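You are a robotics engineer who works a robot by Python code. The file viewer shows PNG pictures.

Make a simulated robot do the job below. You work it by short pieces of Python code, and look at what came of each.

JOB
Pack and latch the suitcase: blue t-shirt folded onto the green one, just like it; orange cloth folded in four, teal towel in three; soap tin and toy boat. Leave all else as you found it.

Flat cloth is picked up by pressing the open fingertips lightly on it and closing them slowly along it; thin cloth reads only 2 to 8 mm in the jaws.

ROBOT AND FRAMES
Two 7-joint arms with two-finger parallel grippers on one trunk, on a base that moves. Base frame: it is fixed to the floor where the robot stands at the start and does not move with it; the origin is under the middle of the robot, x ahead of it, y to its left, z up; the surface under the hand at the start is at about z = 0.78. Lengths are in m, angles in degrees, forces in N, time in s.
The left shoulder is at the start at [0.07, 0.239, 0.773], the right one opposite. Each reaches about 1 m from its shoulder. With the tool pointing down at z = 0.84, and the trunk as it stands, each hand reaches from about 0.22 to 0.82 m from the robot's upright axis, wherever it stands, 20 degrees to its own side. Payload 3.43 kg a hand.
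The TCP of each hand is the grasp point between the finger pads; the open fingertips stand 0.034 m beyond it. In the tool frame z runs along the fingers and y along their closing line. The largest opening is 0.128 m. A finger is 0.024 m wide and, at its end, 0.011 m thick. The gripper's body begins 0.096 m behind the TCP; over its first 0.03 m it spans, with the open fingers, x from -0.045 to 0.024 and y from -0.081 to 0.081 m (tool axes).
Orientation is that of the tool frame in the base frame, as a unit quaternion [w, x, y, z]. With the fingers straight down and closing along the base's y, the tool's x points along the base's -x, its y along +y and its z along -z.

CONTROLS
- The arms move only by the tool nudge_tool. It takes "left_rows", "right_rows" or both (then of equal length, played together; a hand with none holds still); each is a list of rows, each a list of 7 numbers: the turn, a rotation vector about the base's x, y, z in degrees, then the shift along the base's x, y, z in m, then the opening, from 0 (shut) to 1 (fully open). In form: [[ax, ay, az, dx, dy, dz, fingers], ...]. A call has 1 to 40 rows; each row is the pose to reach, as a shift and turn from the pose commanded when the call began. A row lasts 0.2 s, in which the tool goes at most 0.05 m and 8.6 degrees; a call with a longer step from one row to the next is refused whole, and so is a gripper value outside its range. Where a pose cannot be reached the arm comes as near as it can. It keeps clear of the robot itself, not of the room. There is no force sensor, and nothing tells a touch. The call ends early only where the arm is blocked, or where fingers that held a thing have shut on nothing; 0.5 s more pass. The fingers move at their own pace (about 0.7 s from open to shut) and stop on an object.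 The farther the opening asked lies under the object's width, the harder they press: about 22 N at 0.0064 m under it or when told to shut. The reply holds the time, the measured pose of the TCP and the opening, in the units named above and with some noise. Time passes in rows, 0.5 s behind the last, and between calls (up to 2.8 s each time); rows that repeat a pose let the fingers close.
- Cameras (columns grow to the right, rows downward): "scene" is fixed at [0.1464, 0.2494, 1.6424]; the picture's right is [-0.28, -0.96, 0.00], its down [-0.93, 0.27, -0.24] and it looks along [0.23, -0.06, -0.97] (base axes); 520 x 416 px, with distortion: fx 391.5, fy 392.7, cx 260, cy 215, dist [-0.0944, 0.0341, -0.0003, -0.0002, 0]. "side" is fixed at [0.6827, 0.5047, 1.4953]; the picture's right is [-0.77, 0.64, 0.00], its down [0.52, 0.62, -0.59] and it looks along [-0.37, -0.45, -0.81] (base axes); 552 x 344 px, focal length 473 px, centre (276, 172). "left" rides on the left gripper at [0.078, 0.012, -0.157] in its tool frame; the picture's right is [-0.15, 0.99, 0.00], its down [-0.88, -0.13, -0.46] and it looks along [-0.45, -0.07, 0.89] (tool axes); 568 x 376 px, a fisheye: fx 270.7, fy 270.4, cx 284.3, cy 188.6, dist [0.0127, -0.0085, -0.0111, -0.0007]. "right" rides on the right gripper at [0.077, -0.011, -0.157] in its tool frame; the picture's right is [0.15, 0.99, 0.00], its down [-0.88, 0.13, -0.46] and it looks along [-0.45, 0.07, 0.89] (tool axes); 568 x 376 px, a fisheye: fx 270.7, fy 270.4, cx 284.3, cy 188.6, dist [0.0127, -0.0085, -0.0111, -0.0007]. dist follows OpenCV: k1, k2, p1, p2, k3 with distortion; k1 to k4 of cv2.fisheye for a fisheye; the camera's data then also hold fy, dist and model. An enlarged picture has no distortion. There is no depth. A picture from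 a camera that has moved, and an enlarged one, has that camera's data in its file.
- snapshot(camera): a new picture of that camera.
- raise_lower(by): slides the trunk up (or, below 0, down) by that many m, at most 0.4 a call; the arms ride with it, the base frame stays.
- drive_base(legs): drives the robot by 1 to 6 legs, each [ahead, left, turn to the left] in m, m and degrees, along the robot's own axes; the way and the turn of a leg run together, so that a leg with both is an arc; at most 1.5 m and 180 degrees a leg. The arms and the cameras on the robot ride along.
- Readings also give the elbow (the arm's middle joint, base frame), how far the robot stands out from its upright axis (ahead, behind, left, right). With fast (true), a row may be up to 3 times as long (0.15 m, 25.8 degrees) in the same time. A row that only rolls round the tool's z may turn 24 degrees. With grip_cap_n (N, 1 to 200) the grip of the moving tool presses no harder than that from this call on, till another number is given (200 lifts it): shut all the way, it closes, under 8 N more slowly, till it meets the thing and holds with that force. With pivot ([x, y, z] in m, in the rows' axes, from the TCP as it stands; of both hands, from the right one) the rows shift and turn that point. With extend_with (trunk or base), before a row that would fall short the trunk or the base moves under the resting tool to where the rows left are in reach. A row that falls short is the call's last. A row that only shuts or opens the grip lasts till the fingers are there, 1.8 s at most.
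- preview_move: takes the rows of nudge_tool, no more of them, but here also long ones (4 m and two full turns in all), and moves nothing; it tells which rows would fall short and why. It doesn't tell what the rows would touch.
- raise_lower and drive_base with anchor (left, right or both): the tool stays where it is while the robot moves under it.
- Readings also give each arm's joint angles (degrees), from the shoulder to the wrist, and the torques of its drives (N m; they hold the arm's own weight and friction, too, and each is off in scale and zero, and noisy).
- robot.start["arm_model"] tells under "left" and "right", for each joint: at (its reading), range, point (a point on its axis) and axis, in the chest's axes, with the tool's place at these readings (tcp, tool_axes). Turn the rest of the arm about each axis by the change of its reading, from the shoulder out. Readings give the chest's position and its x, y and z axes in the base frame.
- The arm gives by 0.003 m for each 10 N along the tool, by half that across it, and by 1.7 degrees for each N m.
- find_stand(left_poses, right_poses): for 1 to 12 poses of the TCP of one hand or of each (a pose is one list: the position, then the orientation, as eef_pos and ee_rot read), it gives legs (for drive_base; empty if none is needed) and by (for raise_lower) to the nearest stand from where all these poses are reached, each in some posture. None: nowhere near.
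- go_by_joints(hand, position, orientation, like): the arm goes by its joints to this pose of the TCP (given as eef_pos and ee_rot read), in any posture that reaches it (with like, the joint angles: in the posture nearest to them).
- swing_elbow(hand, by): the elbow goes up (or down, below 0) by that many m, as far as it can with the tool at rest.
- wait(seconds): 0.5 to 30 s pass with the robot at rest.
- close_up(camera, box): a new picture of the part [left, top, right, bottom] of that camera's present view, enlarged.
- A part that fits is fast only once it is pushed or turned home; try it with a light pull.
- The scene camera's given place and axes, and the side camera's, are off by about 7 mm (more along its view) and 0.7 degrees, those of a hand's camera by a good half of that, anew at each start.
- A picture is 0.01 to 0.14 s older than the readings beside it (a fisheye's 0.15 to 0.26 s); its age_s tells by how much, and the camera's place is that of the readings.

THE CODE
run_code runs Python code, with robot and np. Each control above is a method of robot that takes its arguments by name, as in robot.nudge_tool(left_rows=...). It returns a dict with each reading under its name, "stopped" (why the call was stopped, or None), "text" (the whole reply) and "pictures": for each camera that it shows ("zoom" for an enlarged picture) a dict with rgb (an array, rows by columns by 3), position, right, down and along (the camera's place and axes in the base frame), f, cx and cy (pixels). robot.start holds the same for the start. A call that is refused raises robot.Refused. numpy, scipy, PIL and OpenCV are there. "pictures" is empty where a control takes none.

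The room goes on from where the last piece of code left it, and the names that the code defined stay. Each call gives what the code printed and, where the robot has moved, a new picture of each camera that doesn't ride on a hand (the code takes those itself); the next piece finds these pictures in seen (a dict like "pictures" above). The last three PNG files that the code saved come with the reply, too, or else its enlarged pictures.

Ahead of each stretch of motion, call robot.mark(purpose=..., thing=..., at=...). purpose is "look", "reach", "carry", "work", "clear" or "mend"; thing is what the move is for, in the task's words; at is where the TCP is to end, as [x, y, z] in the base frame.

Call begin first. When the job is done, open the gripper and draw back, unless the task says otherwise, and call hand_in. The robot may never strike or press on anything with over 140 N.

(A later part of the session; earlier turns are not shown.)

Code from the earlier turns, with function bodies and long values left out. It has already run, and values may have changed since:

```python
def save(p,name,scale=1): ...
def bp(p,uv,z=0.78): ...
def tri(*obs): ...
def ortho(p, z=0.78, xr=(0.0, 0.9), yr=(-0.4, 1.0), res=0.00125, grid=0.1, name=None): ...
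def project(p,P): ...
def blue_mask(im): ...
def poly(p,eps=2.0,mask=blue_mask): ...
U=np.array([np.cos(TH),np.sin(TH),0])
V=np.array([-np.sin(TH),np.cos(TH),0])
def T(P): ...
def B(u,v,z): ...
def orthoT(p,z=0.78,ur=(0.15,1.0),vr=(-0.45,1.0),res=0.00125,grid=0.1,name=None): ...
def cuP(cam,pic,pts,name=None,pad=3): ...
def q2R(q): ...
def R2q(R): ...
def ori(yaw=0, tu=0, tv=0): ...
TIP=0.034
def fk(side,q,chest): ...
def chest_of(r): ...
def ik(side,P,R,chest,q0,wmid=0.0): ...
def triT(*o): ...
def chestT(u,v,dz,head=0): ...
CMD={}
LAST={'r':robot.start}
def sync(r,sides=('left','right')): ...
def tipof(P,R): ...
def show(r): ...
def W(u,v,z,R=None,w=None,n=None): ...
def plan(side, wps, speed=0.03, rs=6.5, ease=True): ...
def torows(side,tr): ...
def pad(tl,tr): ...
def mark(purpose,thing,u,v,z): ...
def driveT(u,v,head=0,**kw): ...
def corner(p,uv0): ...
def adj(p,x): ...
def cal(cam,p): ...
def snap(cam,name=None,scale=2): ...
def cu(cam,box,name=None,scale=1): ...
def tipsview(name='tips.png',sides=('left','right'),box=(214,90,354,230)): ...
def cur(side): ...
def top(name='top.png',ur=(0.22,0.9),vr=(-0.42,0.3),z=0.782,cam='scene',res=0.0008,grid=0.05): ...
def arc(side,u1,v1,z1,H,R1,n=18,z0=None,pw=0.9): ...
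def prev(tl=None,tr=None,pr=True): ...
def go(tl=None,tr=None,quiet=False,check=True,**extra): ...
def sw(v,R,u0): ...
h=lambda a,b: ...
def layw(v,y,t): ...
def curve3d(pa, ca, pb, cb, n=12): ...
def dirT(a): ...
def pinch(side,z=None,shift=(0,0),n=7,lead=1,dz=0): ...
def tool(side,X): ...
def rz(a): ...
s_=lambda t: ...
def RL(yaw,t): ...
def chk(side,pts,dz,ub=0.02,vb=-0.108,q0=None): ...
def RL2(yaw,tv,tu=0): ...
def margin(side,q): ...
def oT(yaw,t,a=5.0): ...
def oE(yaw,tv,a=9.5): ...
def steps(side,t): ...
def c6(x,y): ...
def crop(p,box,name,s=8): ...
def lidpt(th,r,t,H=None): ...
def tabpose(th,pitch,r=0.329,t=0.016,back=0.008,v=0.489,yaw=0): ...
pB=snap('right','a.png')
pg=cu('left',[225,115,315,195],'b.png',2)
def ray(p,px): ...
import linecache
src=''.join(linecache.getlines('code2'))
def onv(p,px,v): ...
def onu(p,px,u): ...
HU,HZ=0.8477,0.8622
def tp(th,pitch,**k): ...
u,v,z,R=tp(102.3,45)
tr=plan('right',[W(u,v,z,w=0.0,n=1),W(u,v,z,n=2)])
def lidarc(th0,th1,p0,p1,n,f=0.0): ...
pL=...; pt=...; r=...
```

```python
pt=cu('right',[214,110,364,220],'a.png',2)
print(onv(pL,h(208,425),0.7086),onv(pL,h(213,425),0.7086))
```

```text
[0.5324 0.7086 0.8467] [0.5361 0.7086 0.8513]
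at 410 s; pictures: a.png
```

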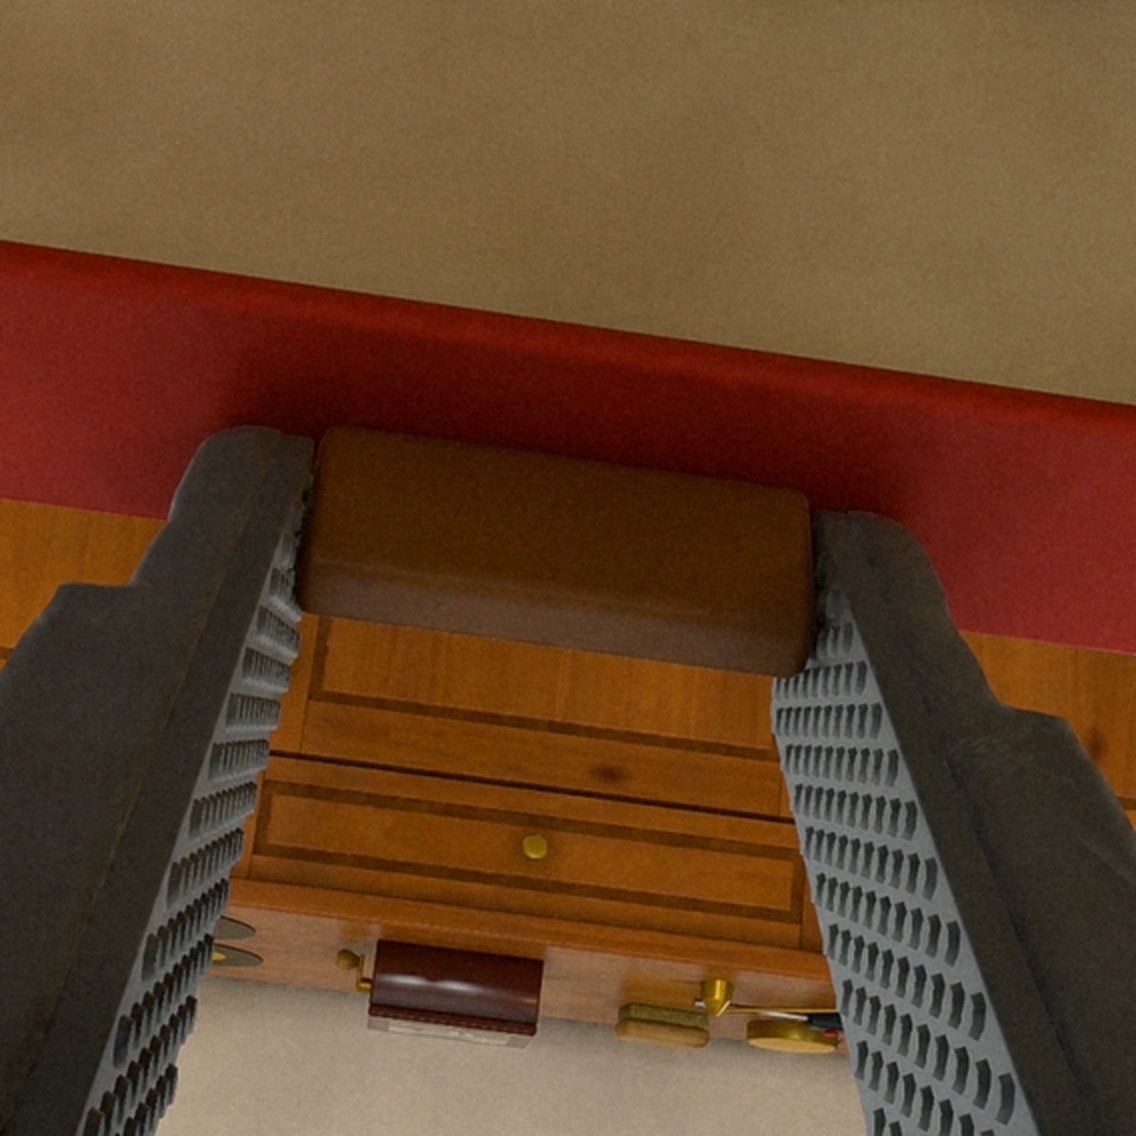

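```python
r=LAST['r'];Rr=q2R(r['right_ee_rot']);Pr=np.array(r['right_eef_pos'])
def ony(p,px,y):
    o=Rr.inv().apply(np.array(p['position'])-Pr);d=Rr.inv().apply(ray(p,px)[0]);X=o+d*(y-o[1])/d[1];return (X*1000).round(1),T(Pr+Rr.apply(X))
for nm,px,y in (('root',(808,492),0.025),('outer low',(814,625),0.025),('outer up',(803,675),0.025),('root',(322,428),-0.025),('outer low',(302,560),-0.025),('outer up',(298,610),-0.025)):
    print(nm,ony(pt,h(*px),y))
print(lidpt(62,0.3124,0.019),lidpt(62,0.333,0.019),lidpt(62,0.333,0.026))
print(T(bp(pL,h(208,425),0.859)),T(bp(pL,h(213,425),0.859)))
pS=top('a.png',ur=(0.45,0.9),vr=(0.2,0.62),z=0.861,res=0.0005)
```

```text
root (array([14.7, 25. , 35.8]), array([0.711 , 0.5129, 1.1439]))
outer low (array([ 7.3, 25. , 18.3]), array([0.7031, 0.5129, 1.1612]))
outer up (array([ 2.1, 25. , 18. ]), array([0.7065, 0.5129, 1.1652]))
root (array([ 14.2, -25. ,  35.8]), array([0.7114, 0.4629, 1.1444]))
outer low (array([  3.4, -25. ,  26.4]), array([0.7118, 0.4629, 1.1586]))
outer up (array([ -2.5, -25. ,  27.7]), array([0.7168, 0.4629, 1.1621]))
[0.71781309 1.14695279] [0.70814197 1.16514151] [0.71432261 1.16842781]
[0.5331 0.713  0.859 ] [0.5365 0.7114 0.859 ]
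at 410 s; pictures: a.png
```

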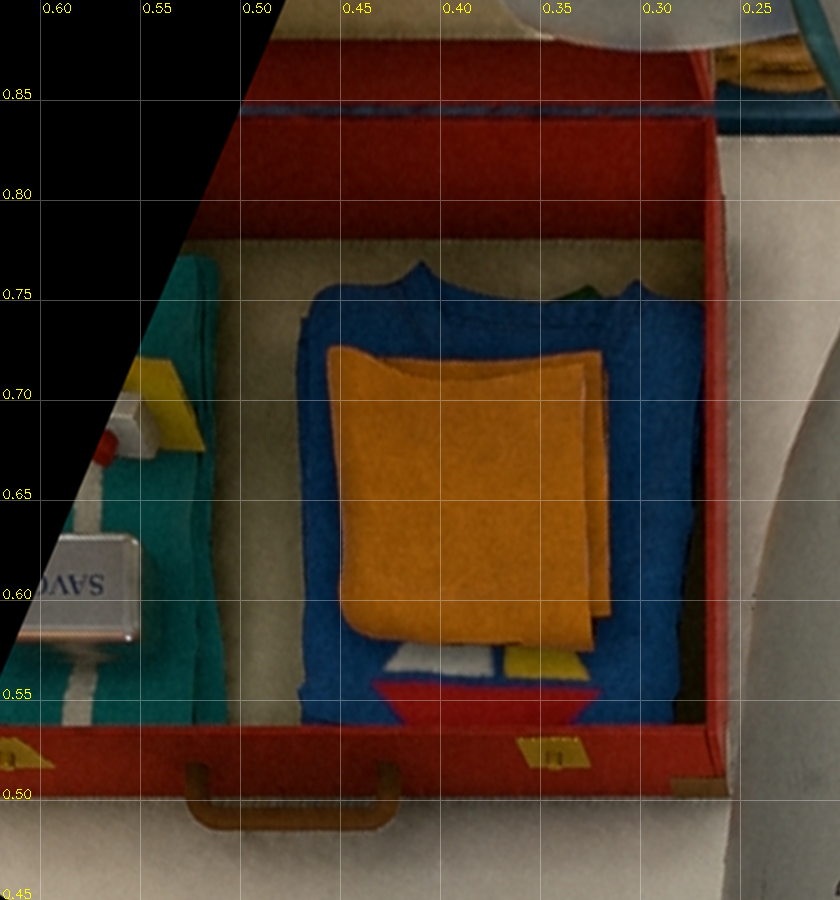

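```python
HU=0.8442
PV=np.array([0.0055,0,0.0265])
P0,R0_,_=CMD['right'];w0=T(P0+R0_.apply(PV));d0=np.array([HU-w0[0],w0[2]-HZ]);rad=np.linalg.norm(d0);a0=np.degrees(np.arctan2(d0[1],d0[0]));print(w0,rad,a0)
def pvpose(a,pitch,rr,v=0.487):
    R=ori(0,0,-pitch);return (B(HU-rr*np.cos(np.radians(a)),v,HZ+rr*np.sin(np.radians(a)))-R.apply(PV),R,0.0)
aend=np.degrees(np.arcsin(0.022/rad))+1.2
n=17;tr=[]
for i in range(1,n+1):
    s=0.4*i/n+0.6*s_(i/n);tr.append(pvpose(a0+(aend-a0)*s,47+7*s,rad+0.001*s))
prev(None,tr)
r=go(None,tr,grip_cap_n=20)
pt=snap('right','b.png');pL=snap('left','c.png')
```

```text
[0.7093 0.487  1.1587] 0.32574569835993233 65.53566562407143
17 rows: every row is in reach
left tip [0.6698 0.7728 1.0996] err mm [-0.1  2.8 -0.4] deg 0.2 w 0.0498 q [125.3, 59.9, -104.1, 126.8, 74.9, -76.7, -20.4] tq [16.5, -9.51, 9.25, -3.79, -0.62, 0.31, 0.11]
right tip [0.5263 0.4882 0.8918] err mm [-1.9  1.2  0.5] deg 0.5 w 0.0498 q [106.2, -7.3, -120.3, 140.8, 47.6, -105.6, 152.2] tq [20.29, 3.19, 5.84, 0.14, -0.2, -0.85, -0.2]
base [0.041 0.474] -0.3 chest z 1.137 t 413.9
at 414 s; pictures: scene, side, b.png, c.png
```

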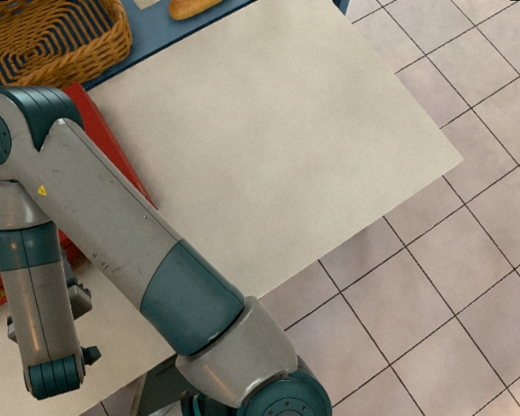

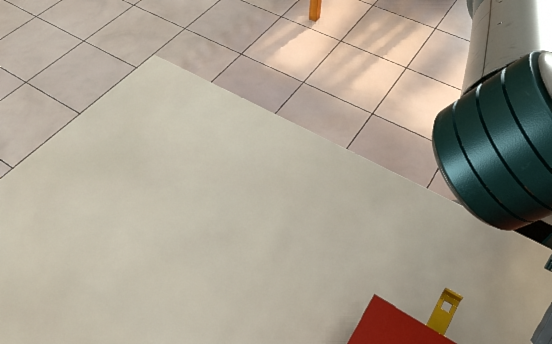

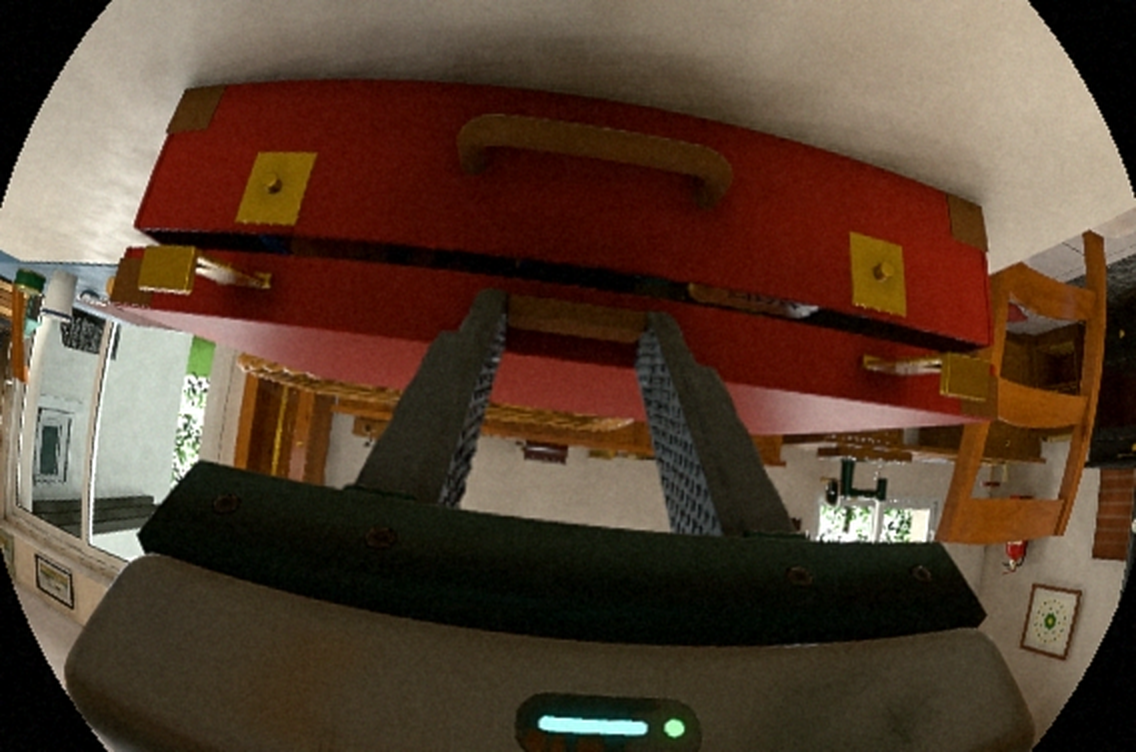

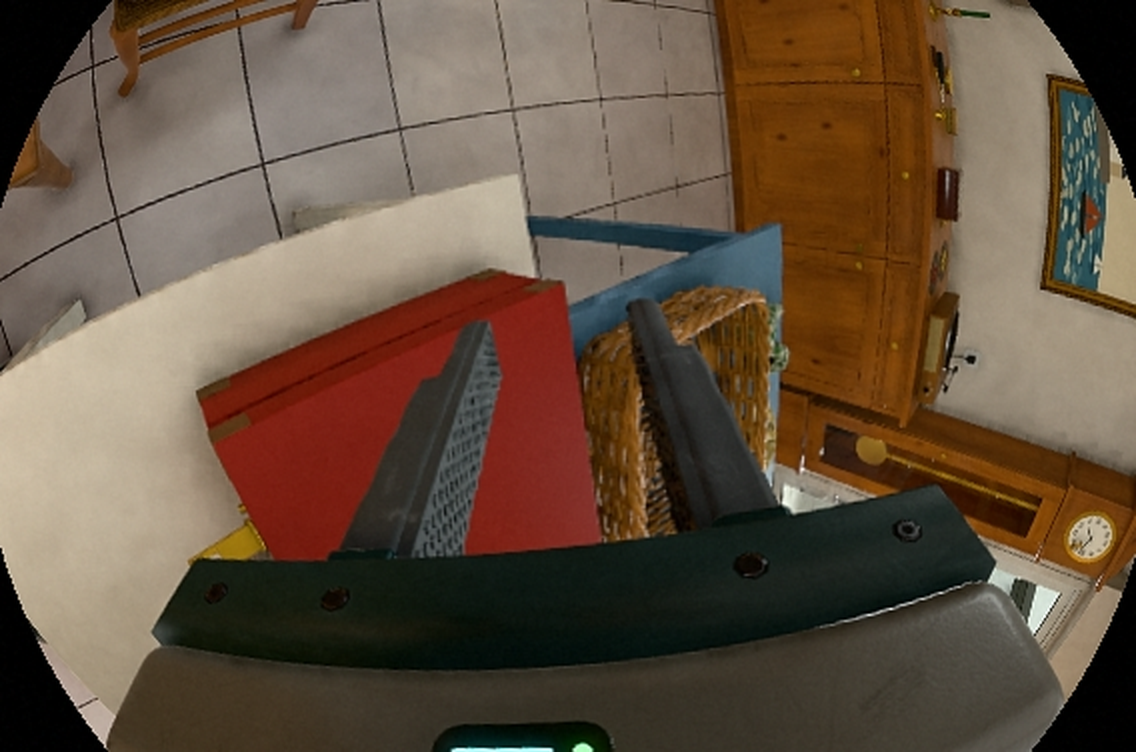

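```python
a=cur('right');print(a)
r=go(None,plan('right',[W(a[0]-0.0015,a[1],a[2]-0.0105,n=4)]))
pt=snap('right','a.png');p1=cu('right',[405,100,515,215],'b.png',2);p2=cu('side',[400,270,490,344],'c.png',2)
```

```text
[0.528  0.487  0.8911]
left tip [0.6694 0.7725 1.1   ] err mm [-0.5  2.5  0. ] deg 0.2 w 0.0498 q [125.3, 59.9, -104.1, 126.8, 74.8, -76.6, -20.4] tq [15.46, -8.75, 9.06, -3.39, -0.68, 0.43, 0.11]
right tip [0.5256 0.4881 0.8851] err mm [-1.2  1.1  4.1] deg 0.9 w 0.0498 q [105.0, -7.8, -121.3, 140.4, 46.5, -106.3, 152.7] tq [15.43, 1.35, 3.57, 0.45, 0.44, 1.37, -0.13]
base [0.041 0.474] -0.3 chest z 1.1373 t 414.9
at 415 s; pictures: scene, side, a.png, b.png, c.png
```

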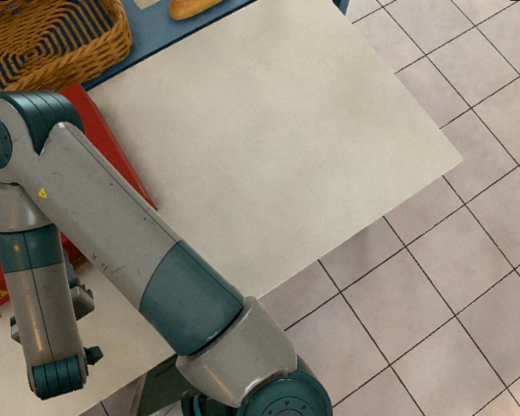

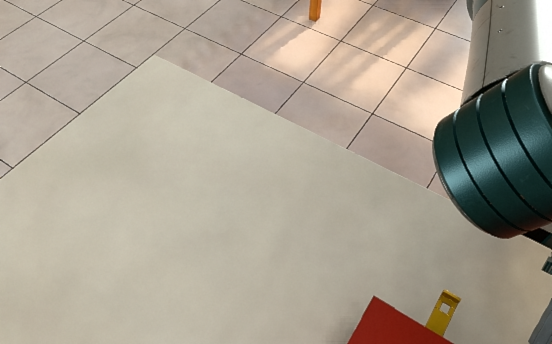

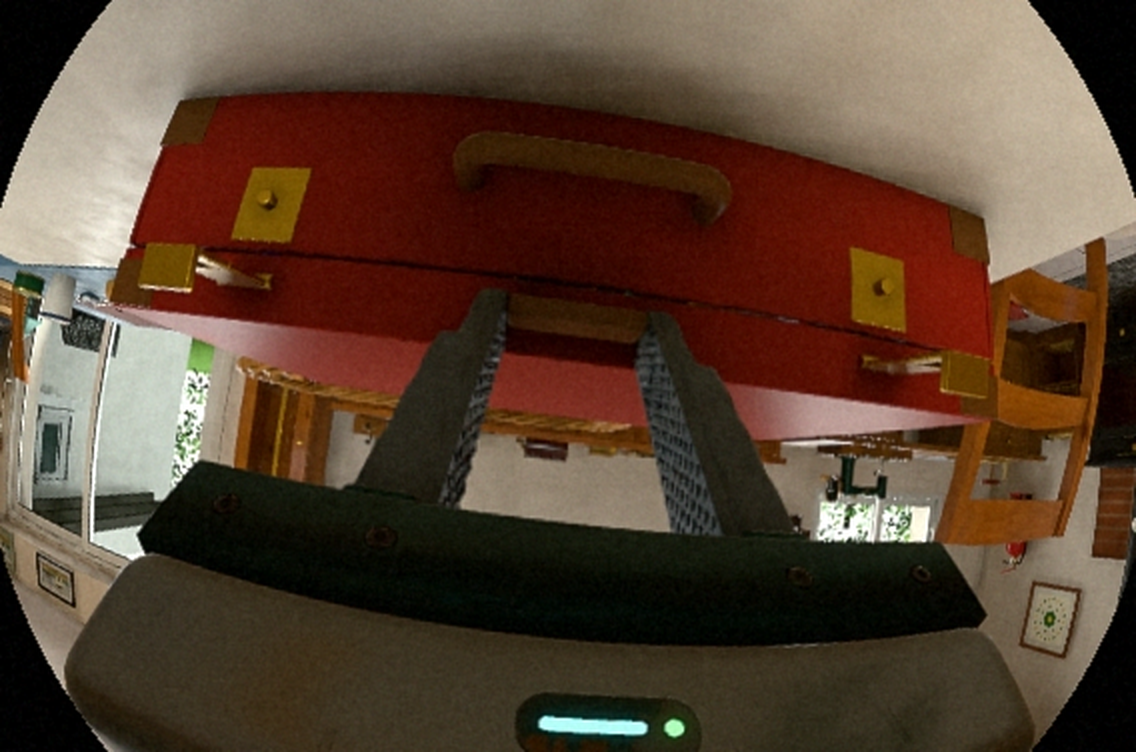

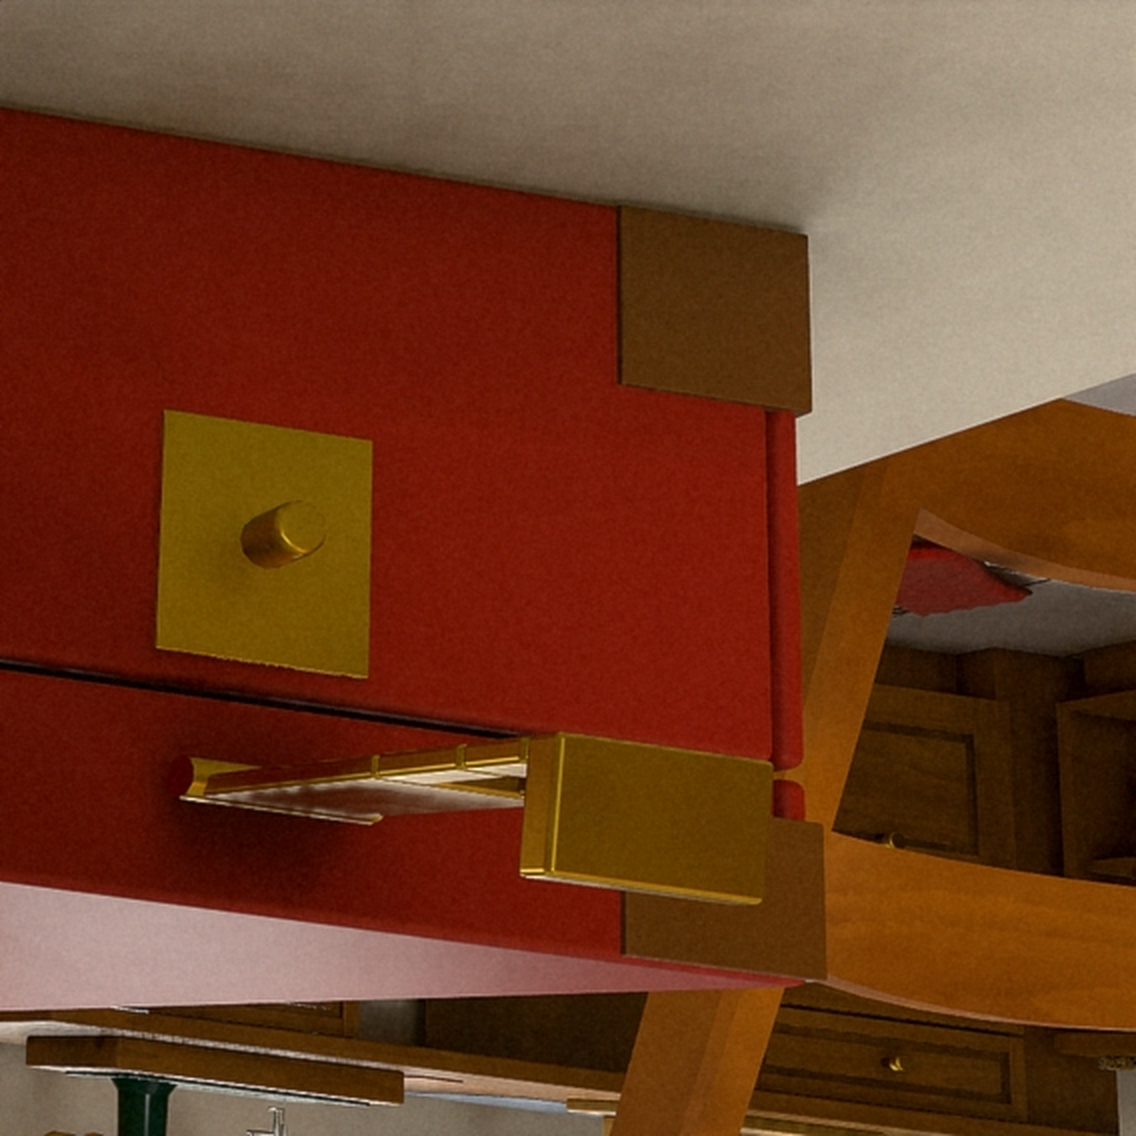

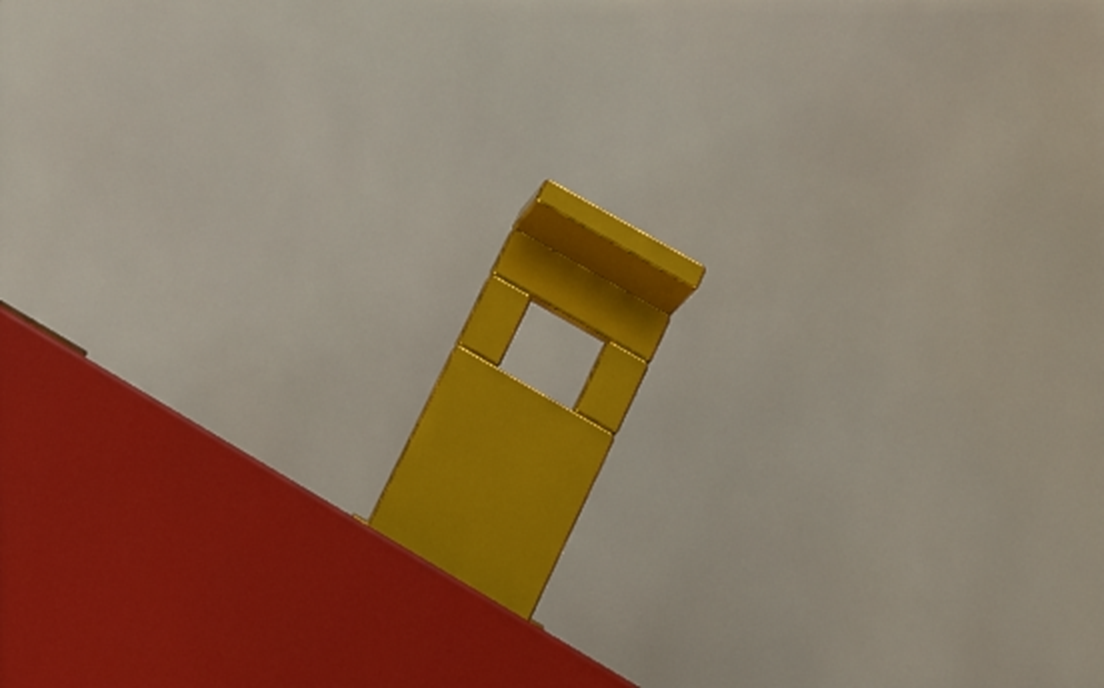

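```python
p3=cu('right',[45,65,175,175],'a.png',2);p4=cu('left',[80,235,150,295],'b.png',2)
r=LAST['r'];Rl=q2R(r['left_ee_rot']);Pl=np.array(r['left_eef_pos'])
pf=cu('left',[284,135,404,275],'c.png',2)
```

```text
at 415 s; pictures: a.png, b.png, c.png
```

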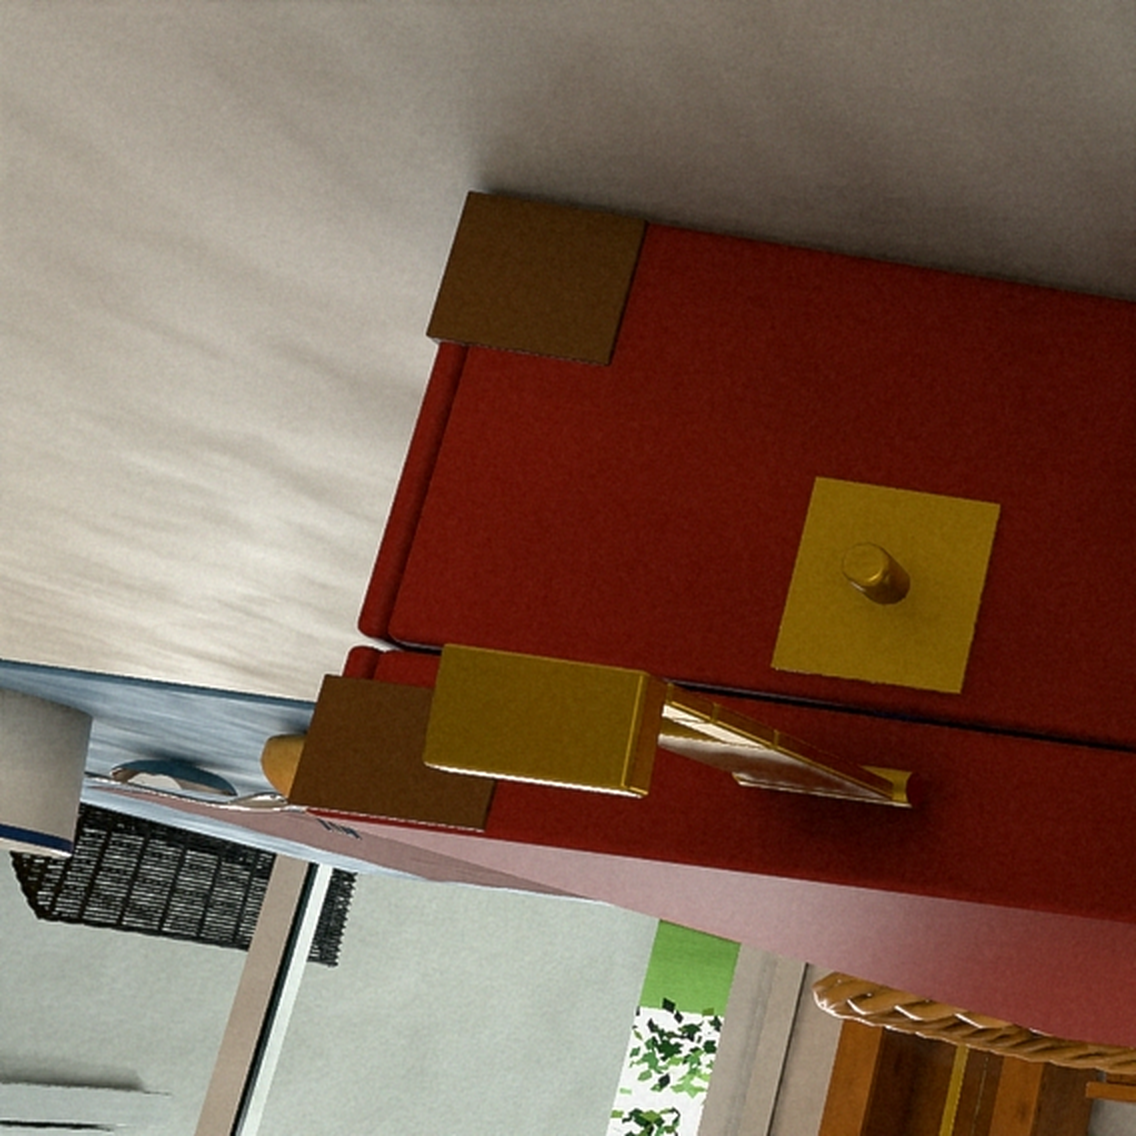

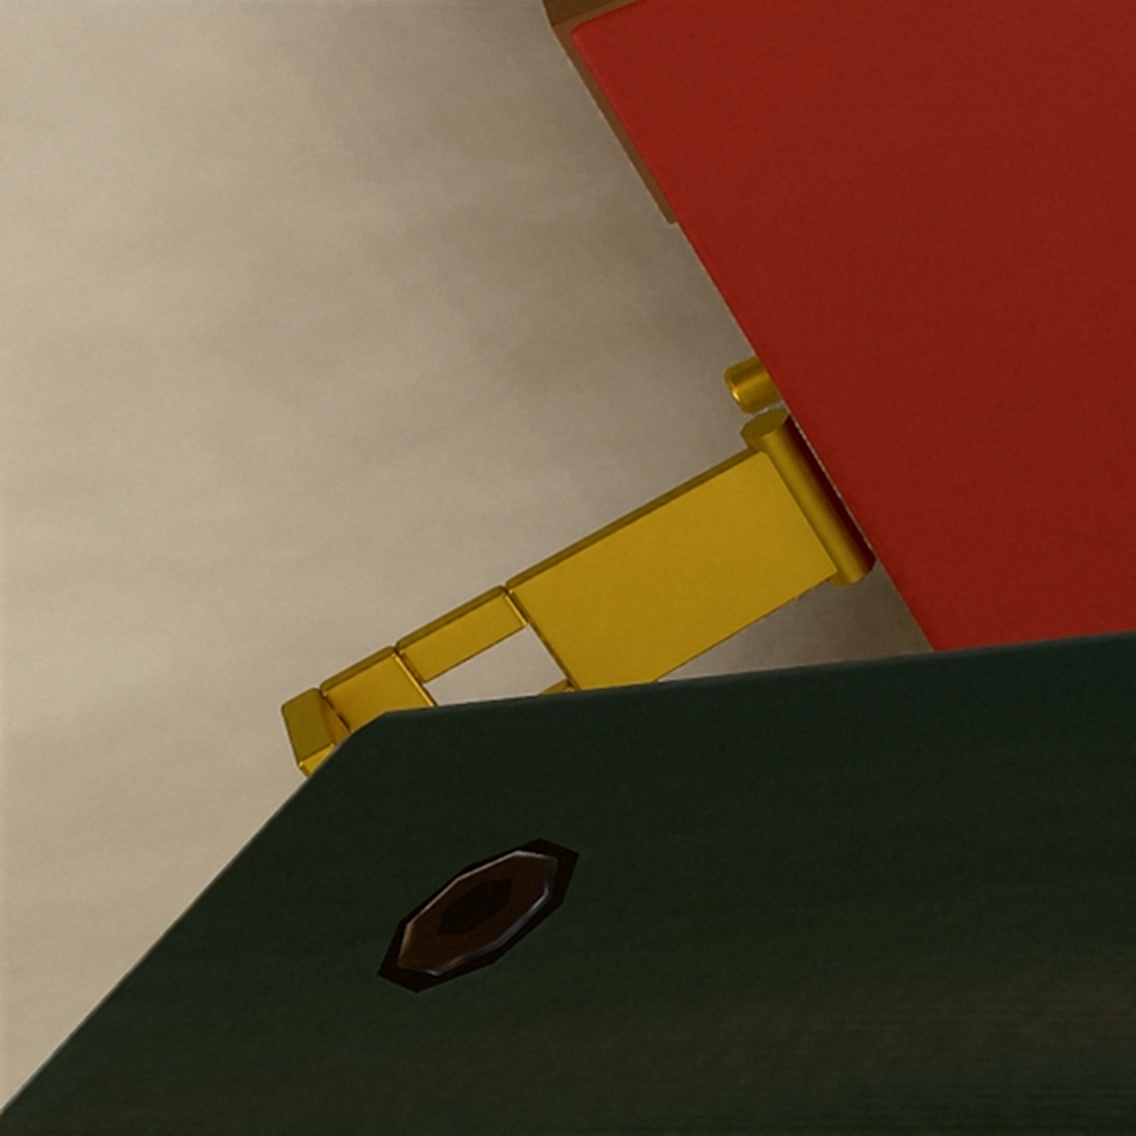

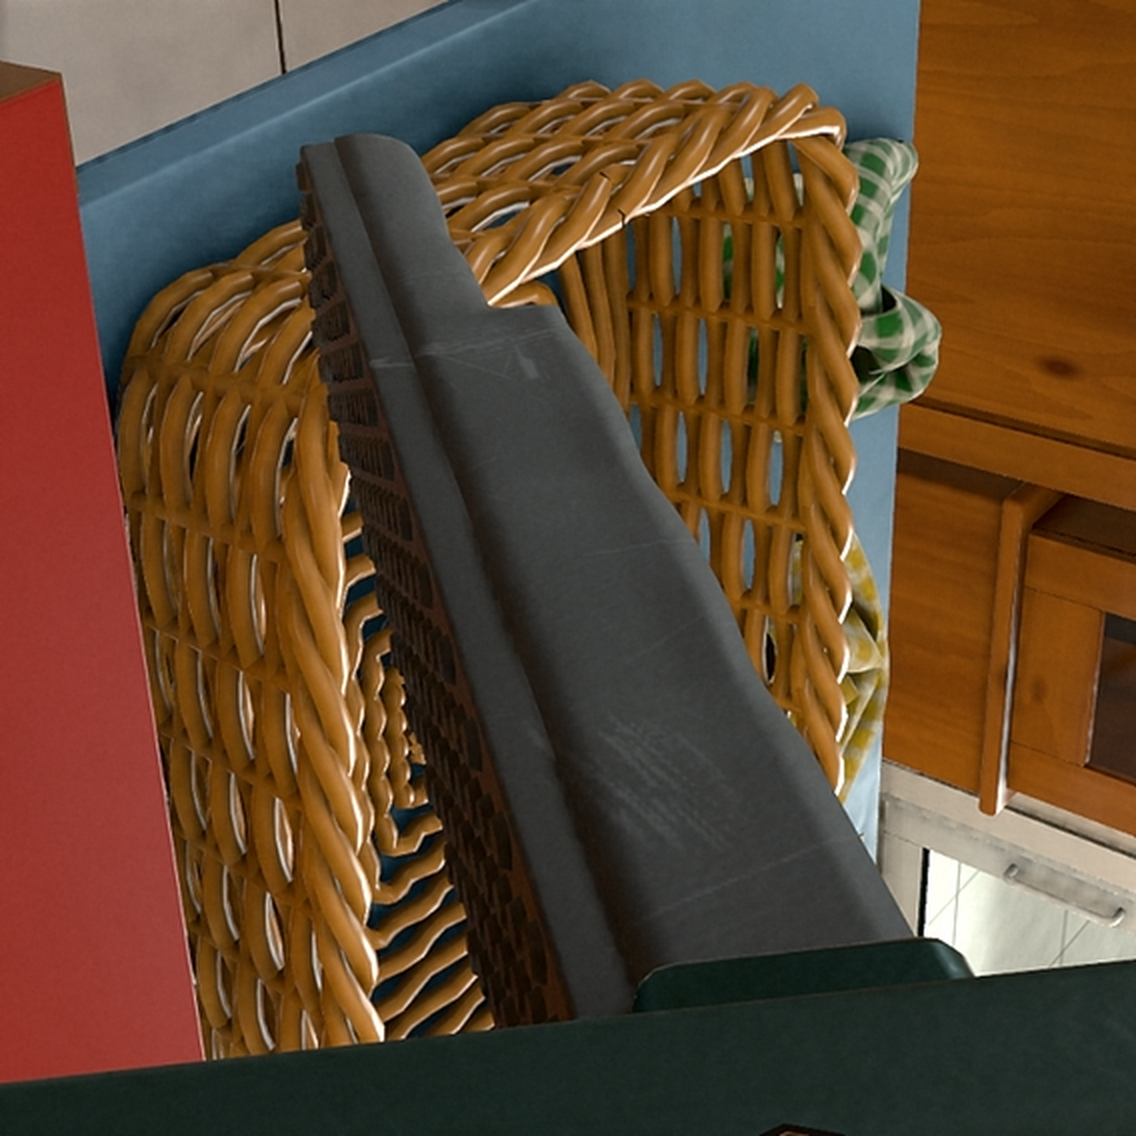

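```python
print('L hinge inner end',triT((p1,h(180,778)),(p4,h(858,572))))
print('L hinge outer end',triT((p1,h(372,805)),(p4,h(766,427))))
print('L lip outer top',triT((p1,h(762,902)),(p4,h(302,766))))
print('L lip outer bottom',triT((p1,h(772,764)),(p4,h(282,706))))
print('L peg tip',triT((p1,h(301,525)),(p4,h(735,393))))
print('R lip top (left end)',triT((p3,h(628,792)),(p2,h(705,268))))
print('R lip top (right end)',triT((p3,h(425,762)),(p2,h(547,181))))
print('R hinge left end',triT((p3,h(912,789)),(p2,h(540,632))))
print('R peg tip',onu(p3,h(865,565),0.521))
def onx(p,px,x,Rr,Pr):
    o=Rr.inv().apply(np.array(p['position'])-Pr);d=Rr.inv().apply(ray(p,px)[0]);X=o+d*(x-o[0])/d[0];return (X*1000).round(1)
for px in ((304,146),(412,148),(490,307),(555,307),(640,450),(770,695),(912,938),(598,1015)): print(px,onx(pf,h(*px),0.012,Rl,Pl))
```

```text
L hinge inner end (array([0.5274, 0.6141, 0.8772]), [0.0005, 0.0005])
L hinge outer end (array([0.5272, 0.6422, 0.8772]), [0.0007, 0.0007])
L lip outer top (array([0.473 , 0.6398, 0.8959]), [0.0008, 0.0008])
L lip outer bottom (array([0.4718, 0.6402, 0.8816]), [0.001, 0.001])
L peg tip (array([0.5236, 0.6284, 0.8396]), [0.001, 0.001])
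R lip top (left end) (array([0.4724, 0.3609, 0.8975]), [0.0006, 0.0006])
R lip top (right end) (array([0.4724, 0.3376, 0.8972]), [0.0006, 0.0006])
R hinge left end (array([0.5242, 0.3633, 0.8787]), [0.0006, 0.0006])
R peg tip [0.521  0.3507 0.8426]
(304, 146) [12.  25.3 37.2]
(412, 148) [12.  35.3 32.4]
(490, 307) [12.  35.6 -6. ]
(555, 307) [12.  40.4 -7.6]
(640, 450) [ 12.   40.9 -31.9]
(770, 695) [ 12.   40.6 -60.8]
(912, 938) [ 12.   41.  -80.5]
(598, 1015) [ 12.   26.  -83.1]
at 415 s; pictures: none, as the robot has not moved
```

```python
RH=ori(-90,-12,0);FO=0.0105
mark('reach','left latch',0.4725,0.628,0.90)
tl=plan('left',[W(0.56,0.72,1.02,ori(-90,-8,-20),w=0.02,n=6),W(0.478,0.635,0.945,RH,w=0.0,n=6),W(0.483-FO,0.628,0.908,n=2)])
hold=lambda s,n:[CMD[s]]*n
tl2=[W(0.481-FO,0.628,0.875,n=3),W(0.481-FO,0.628,0.85,n=2),W(0.484-FO,0.628,0.83,n=2),W(0.492-FO,0.628,0.815,n=2),W(0.503-FO,0.628,0.811,n=2)]
prev(tl+[(B(0.51,0.628,0.811)-TIP*RH.apply([0,0,1]),RH,0.0)],hold('right',15))
r=go(tl,hold('right',len(tl)),grip_cap_n=45)
pl=cu('left',[214,100,384,260],'a.png',1)
mark('work','left latch',0.507,0.628,0.811)
r=go(plan('left',tl2),None)
pl=cu('left',[214,100,384,260],'b.png',1);p1=cu('right',[405,100,515,215],'c.png',2)
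```

```text
15 rows: every row is in reach
left tip [0.4724 0.6301 0.9075] err mm [-0.2  2.1 -0.5] deg 0.3 w 0.0 q [110.2, 49.1, -107.7, 136.4, 98.3, -67.2, -5.3] tq [17.92, -4.8, 8.83, -1.86, 0.21, 0.27, 0.05]
right tip [0.5256 0.4881 0.8851] err mm [-1.2  1.1  4.1] deg 0.7 w 0.0498 q [105.0, -7.7, -121.2, 140.4, 46.6, -106.2, 152.6] tq [15.23, 1.75, 4.68, 0.58, 0.35, 1.5, -0.11]
base [0.041 0.474] -0.3 chest z 1.1372 t 418.9
left tip [0.4994 0.6292 0.8272] err mm [ 5.6  1.3 16.1] deg 2.3 w 0.0 q [101.0, 47.5, -112.7, 132.7, 84.4, -62.1, -5.5] tq [1.52, -5.29, -6.19, 3.56, 3.16, -1.06, 0.38]
right tip [0.5236 0.488  0.8846] err mm [-3.   0.8  3.8] deg 0.5 w 0.0498 q [105.1, -7.5, -121.3, 140.4, 46.4, -105.6, 152.1] tq [16.4, 1.75, 4.66, 0.67, -0.02, 1.13, 0.1]
base [0.0409 0.474 ] -0.3 chest z 1.1377 t 421.6
at 422 s; pictures: scene, side, a.png, b.png, c.png
```

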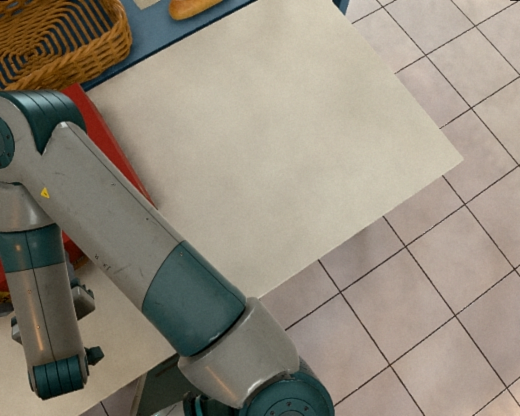

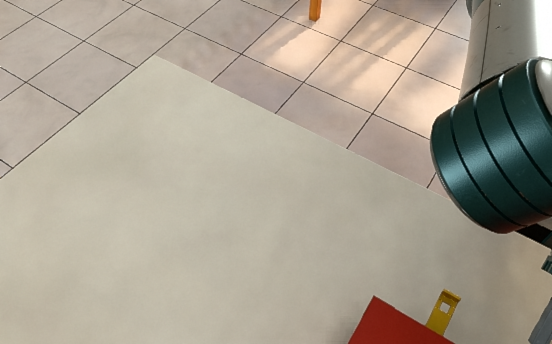

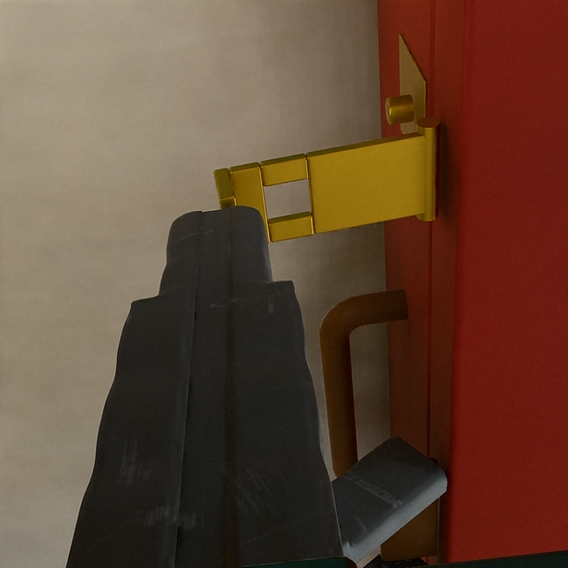

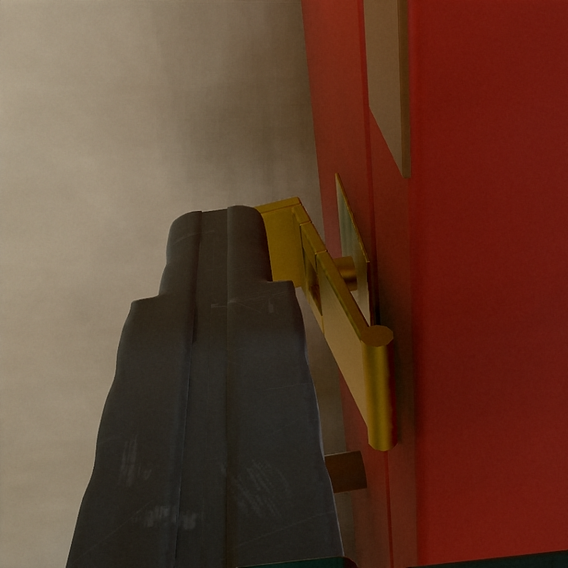

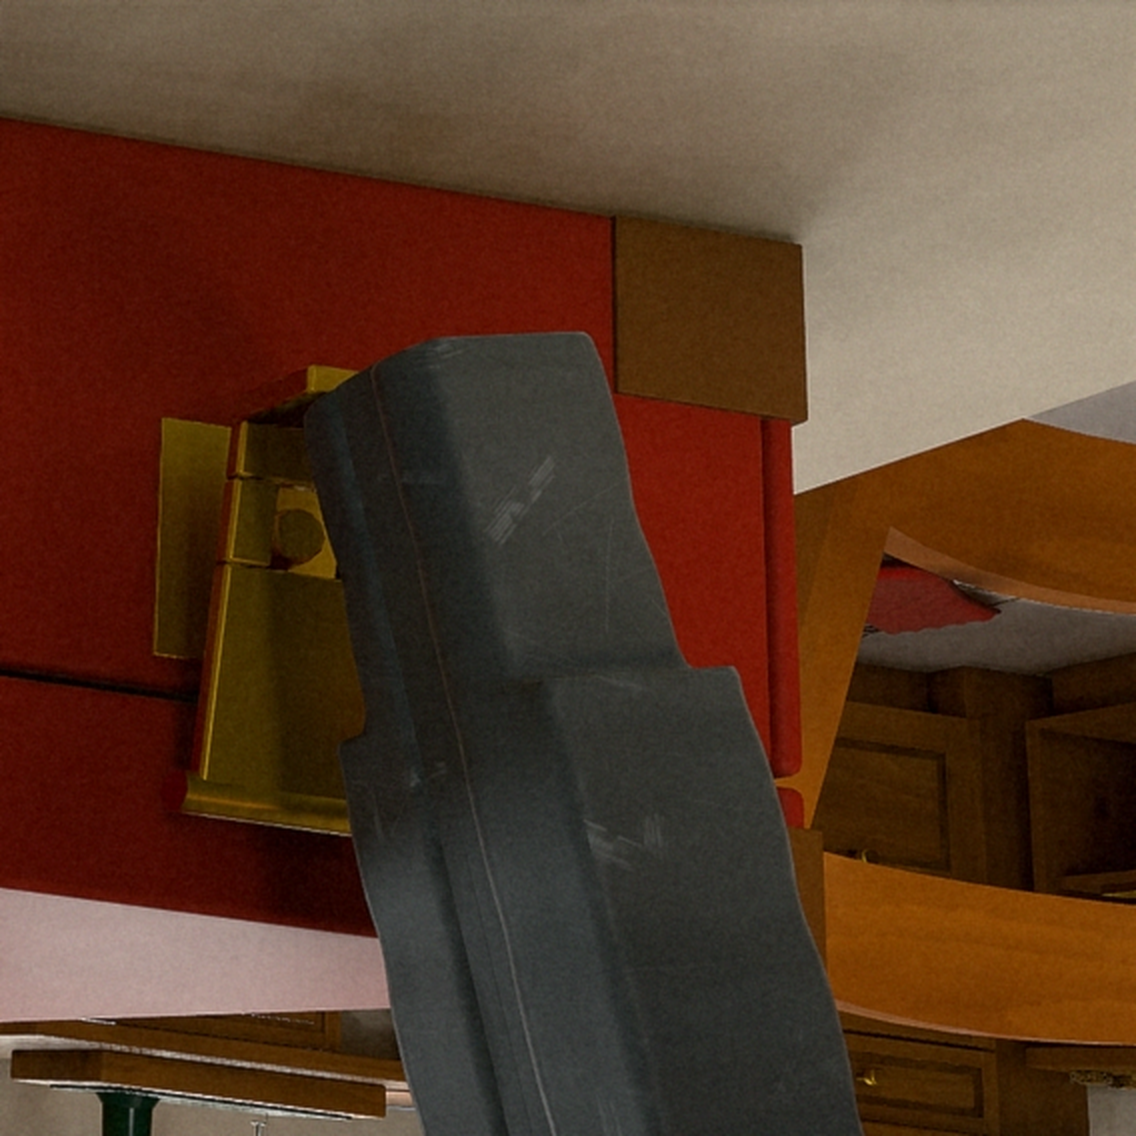

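```python
tl=plan('left',[W(0.497,0.628,0.833,n=2),W(0.483,0.628,0.830,n=2),W(0.483,0.628,0.811,n=2)],ease=False)
r=go(tl,None)
pl=cu('left',[214,100,384,260],'b.png',1);p1=cu('right',[405,100,515,215],'c.png',2)
```

```text
left tip [0.4833 0.6295 0.8115] err mm [0.4 1.5 0.4] deg 0.2 w 0.0 q [99.8, 47.4, -114.0, 133.7, 84.0, -61.4, -4.0] tq [18.67, -2.95, 8.37, 0.3, 0.07, 0.37, 0.1]
right tip [0.5236 0.488  0.8845] err mm [-3.   0.8  3.7] deg 0.6 w 0.0498 q [105.2, -7.6, -121.1, 140.7, 46.6, -105.8, 152.3] tq [17.04, 2.55, 4.47, -1.38, -0.14, 0.72, -0.05]
base [0.041 0.474] -0.3 chest z 1.1366 t 423.3
at 423 s; pictures: scene, side, b.png, c.png
```

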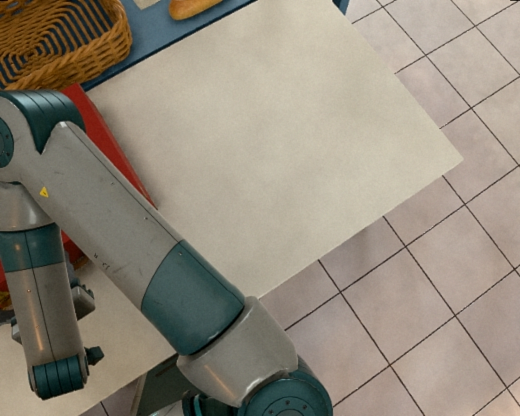

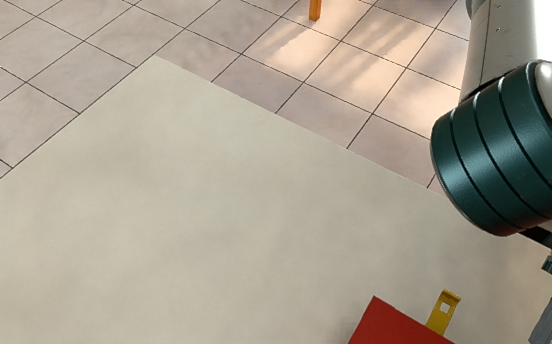

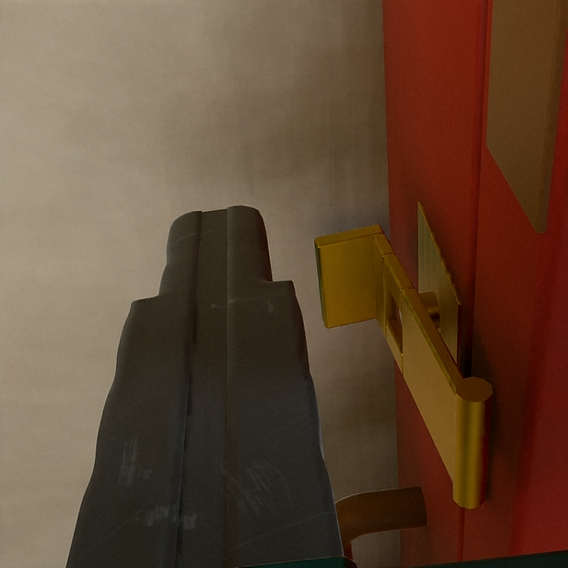

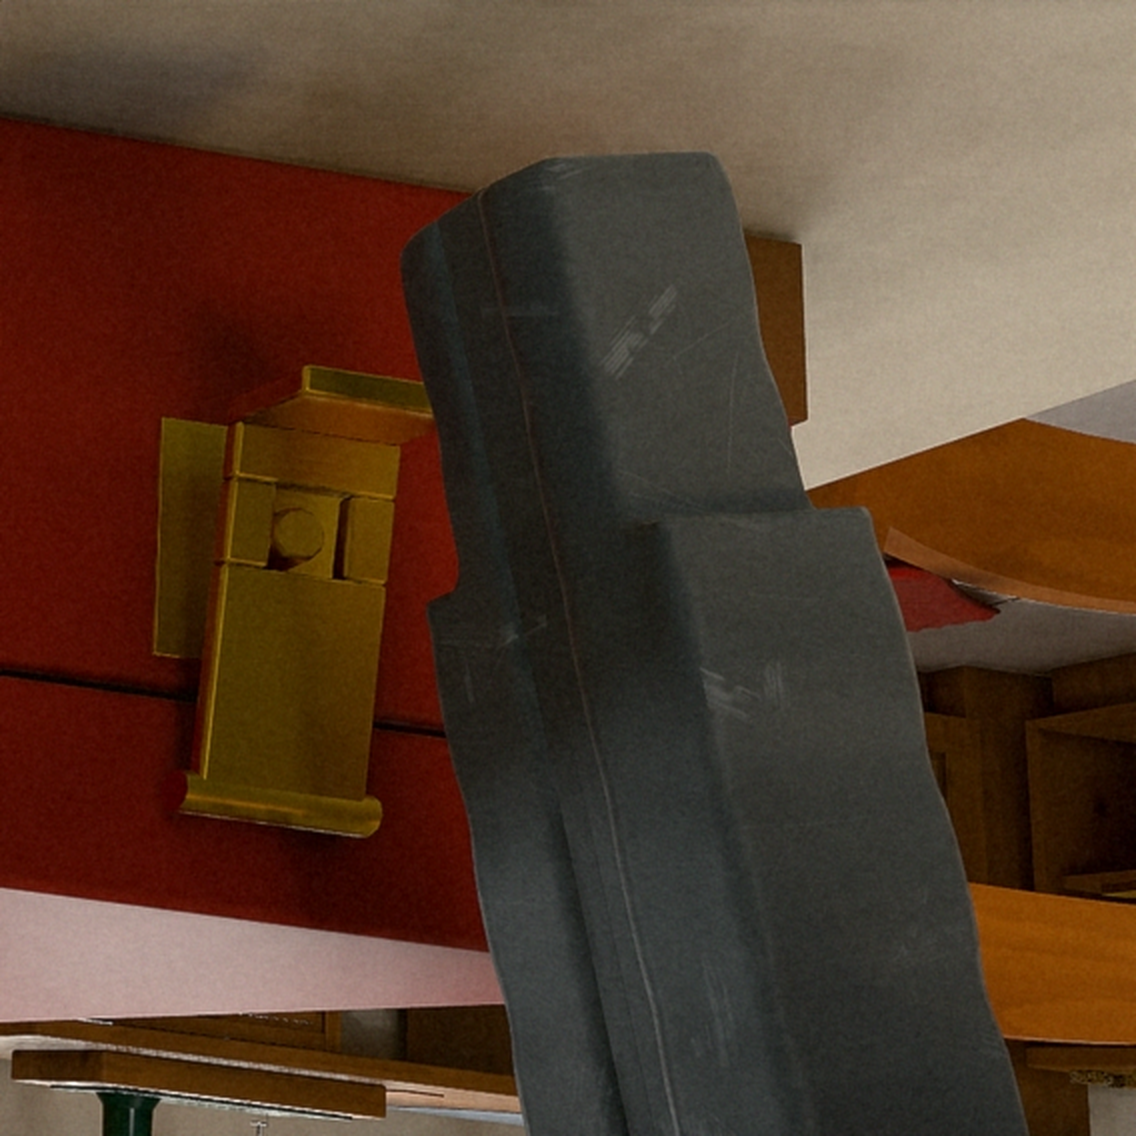

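```python
tl=plan('left',[W(0.493,0.628,0.811,n=2),W(0.505,0.628,0.811,n=4)],ease=False)
r=go(tl,None)
pl=cu('left',[214,100,384,260],'b.png',1);p1=cu('right',[405,100,515,215],'c.png',2)
```

```text
left tip [0.5029 0.6304 0.8093] err mm [-1.9  2.4 -1.7] deg 0.3 w 0.0 q [99.5, 46.7, -113.5, 129.9, 86.2, -61.4, -7.6] tq [21.5, -3.15, 11.12, -2.3, -1.15, 1.06, 0.04]
right tip [0.525  0.4886 0.8844] err mm [-1.7  1.5  3.6] deg 0.4 w 0.0498 q [105.1, -7.5, -121.1, 140.5, 46.6, -105.8, 152.4] tq [16.74, 2.07, 4.63, 1.09, 0.6, 1.01, -0.09]
base [0.041  0.4741] -0.3 chest z 1.1365 t 424.9
at 425 s; pictures: scene, side, b.png, c.png
```

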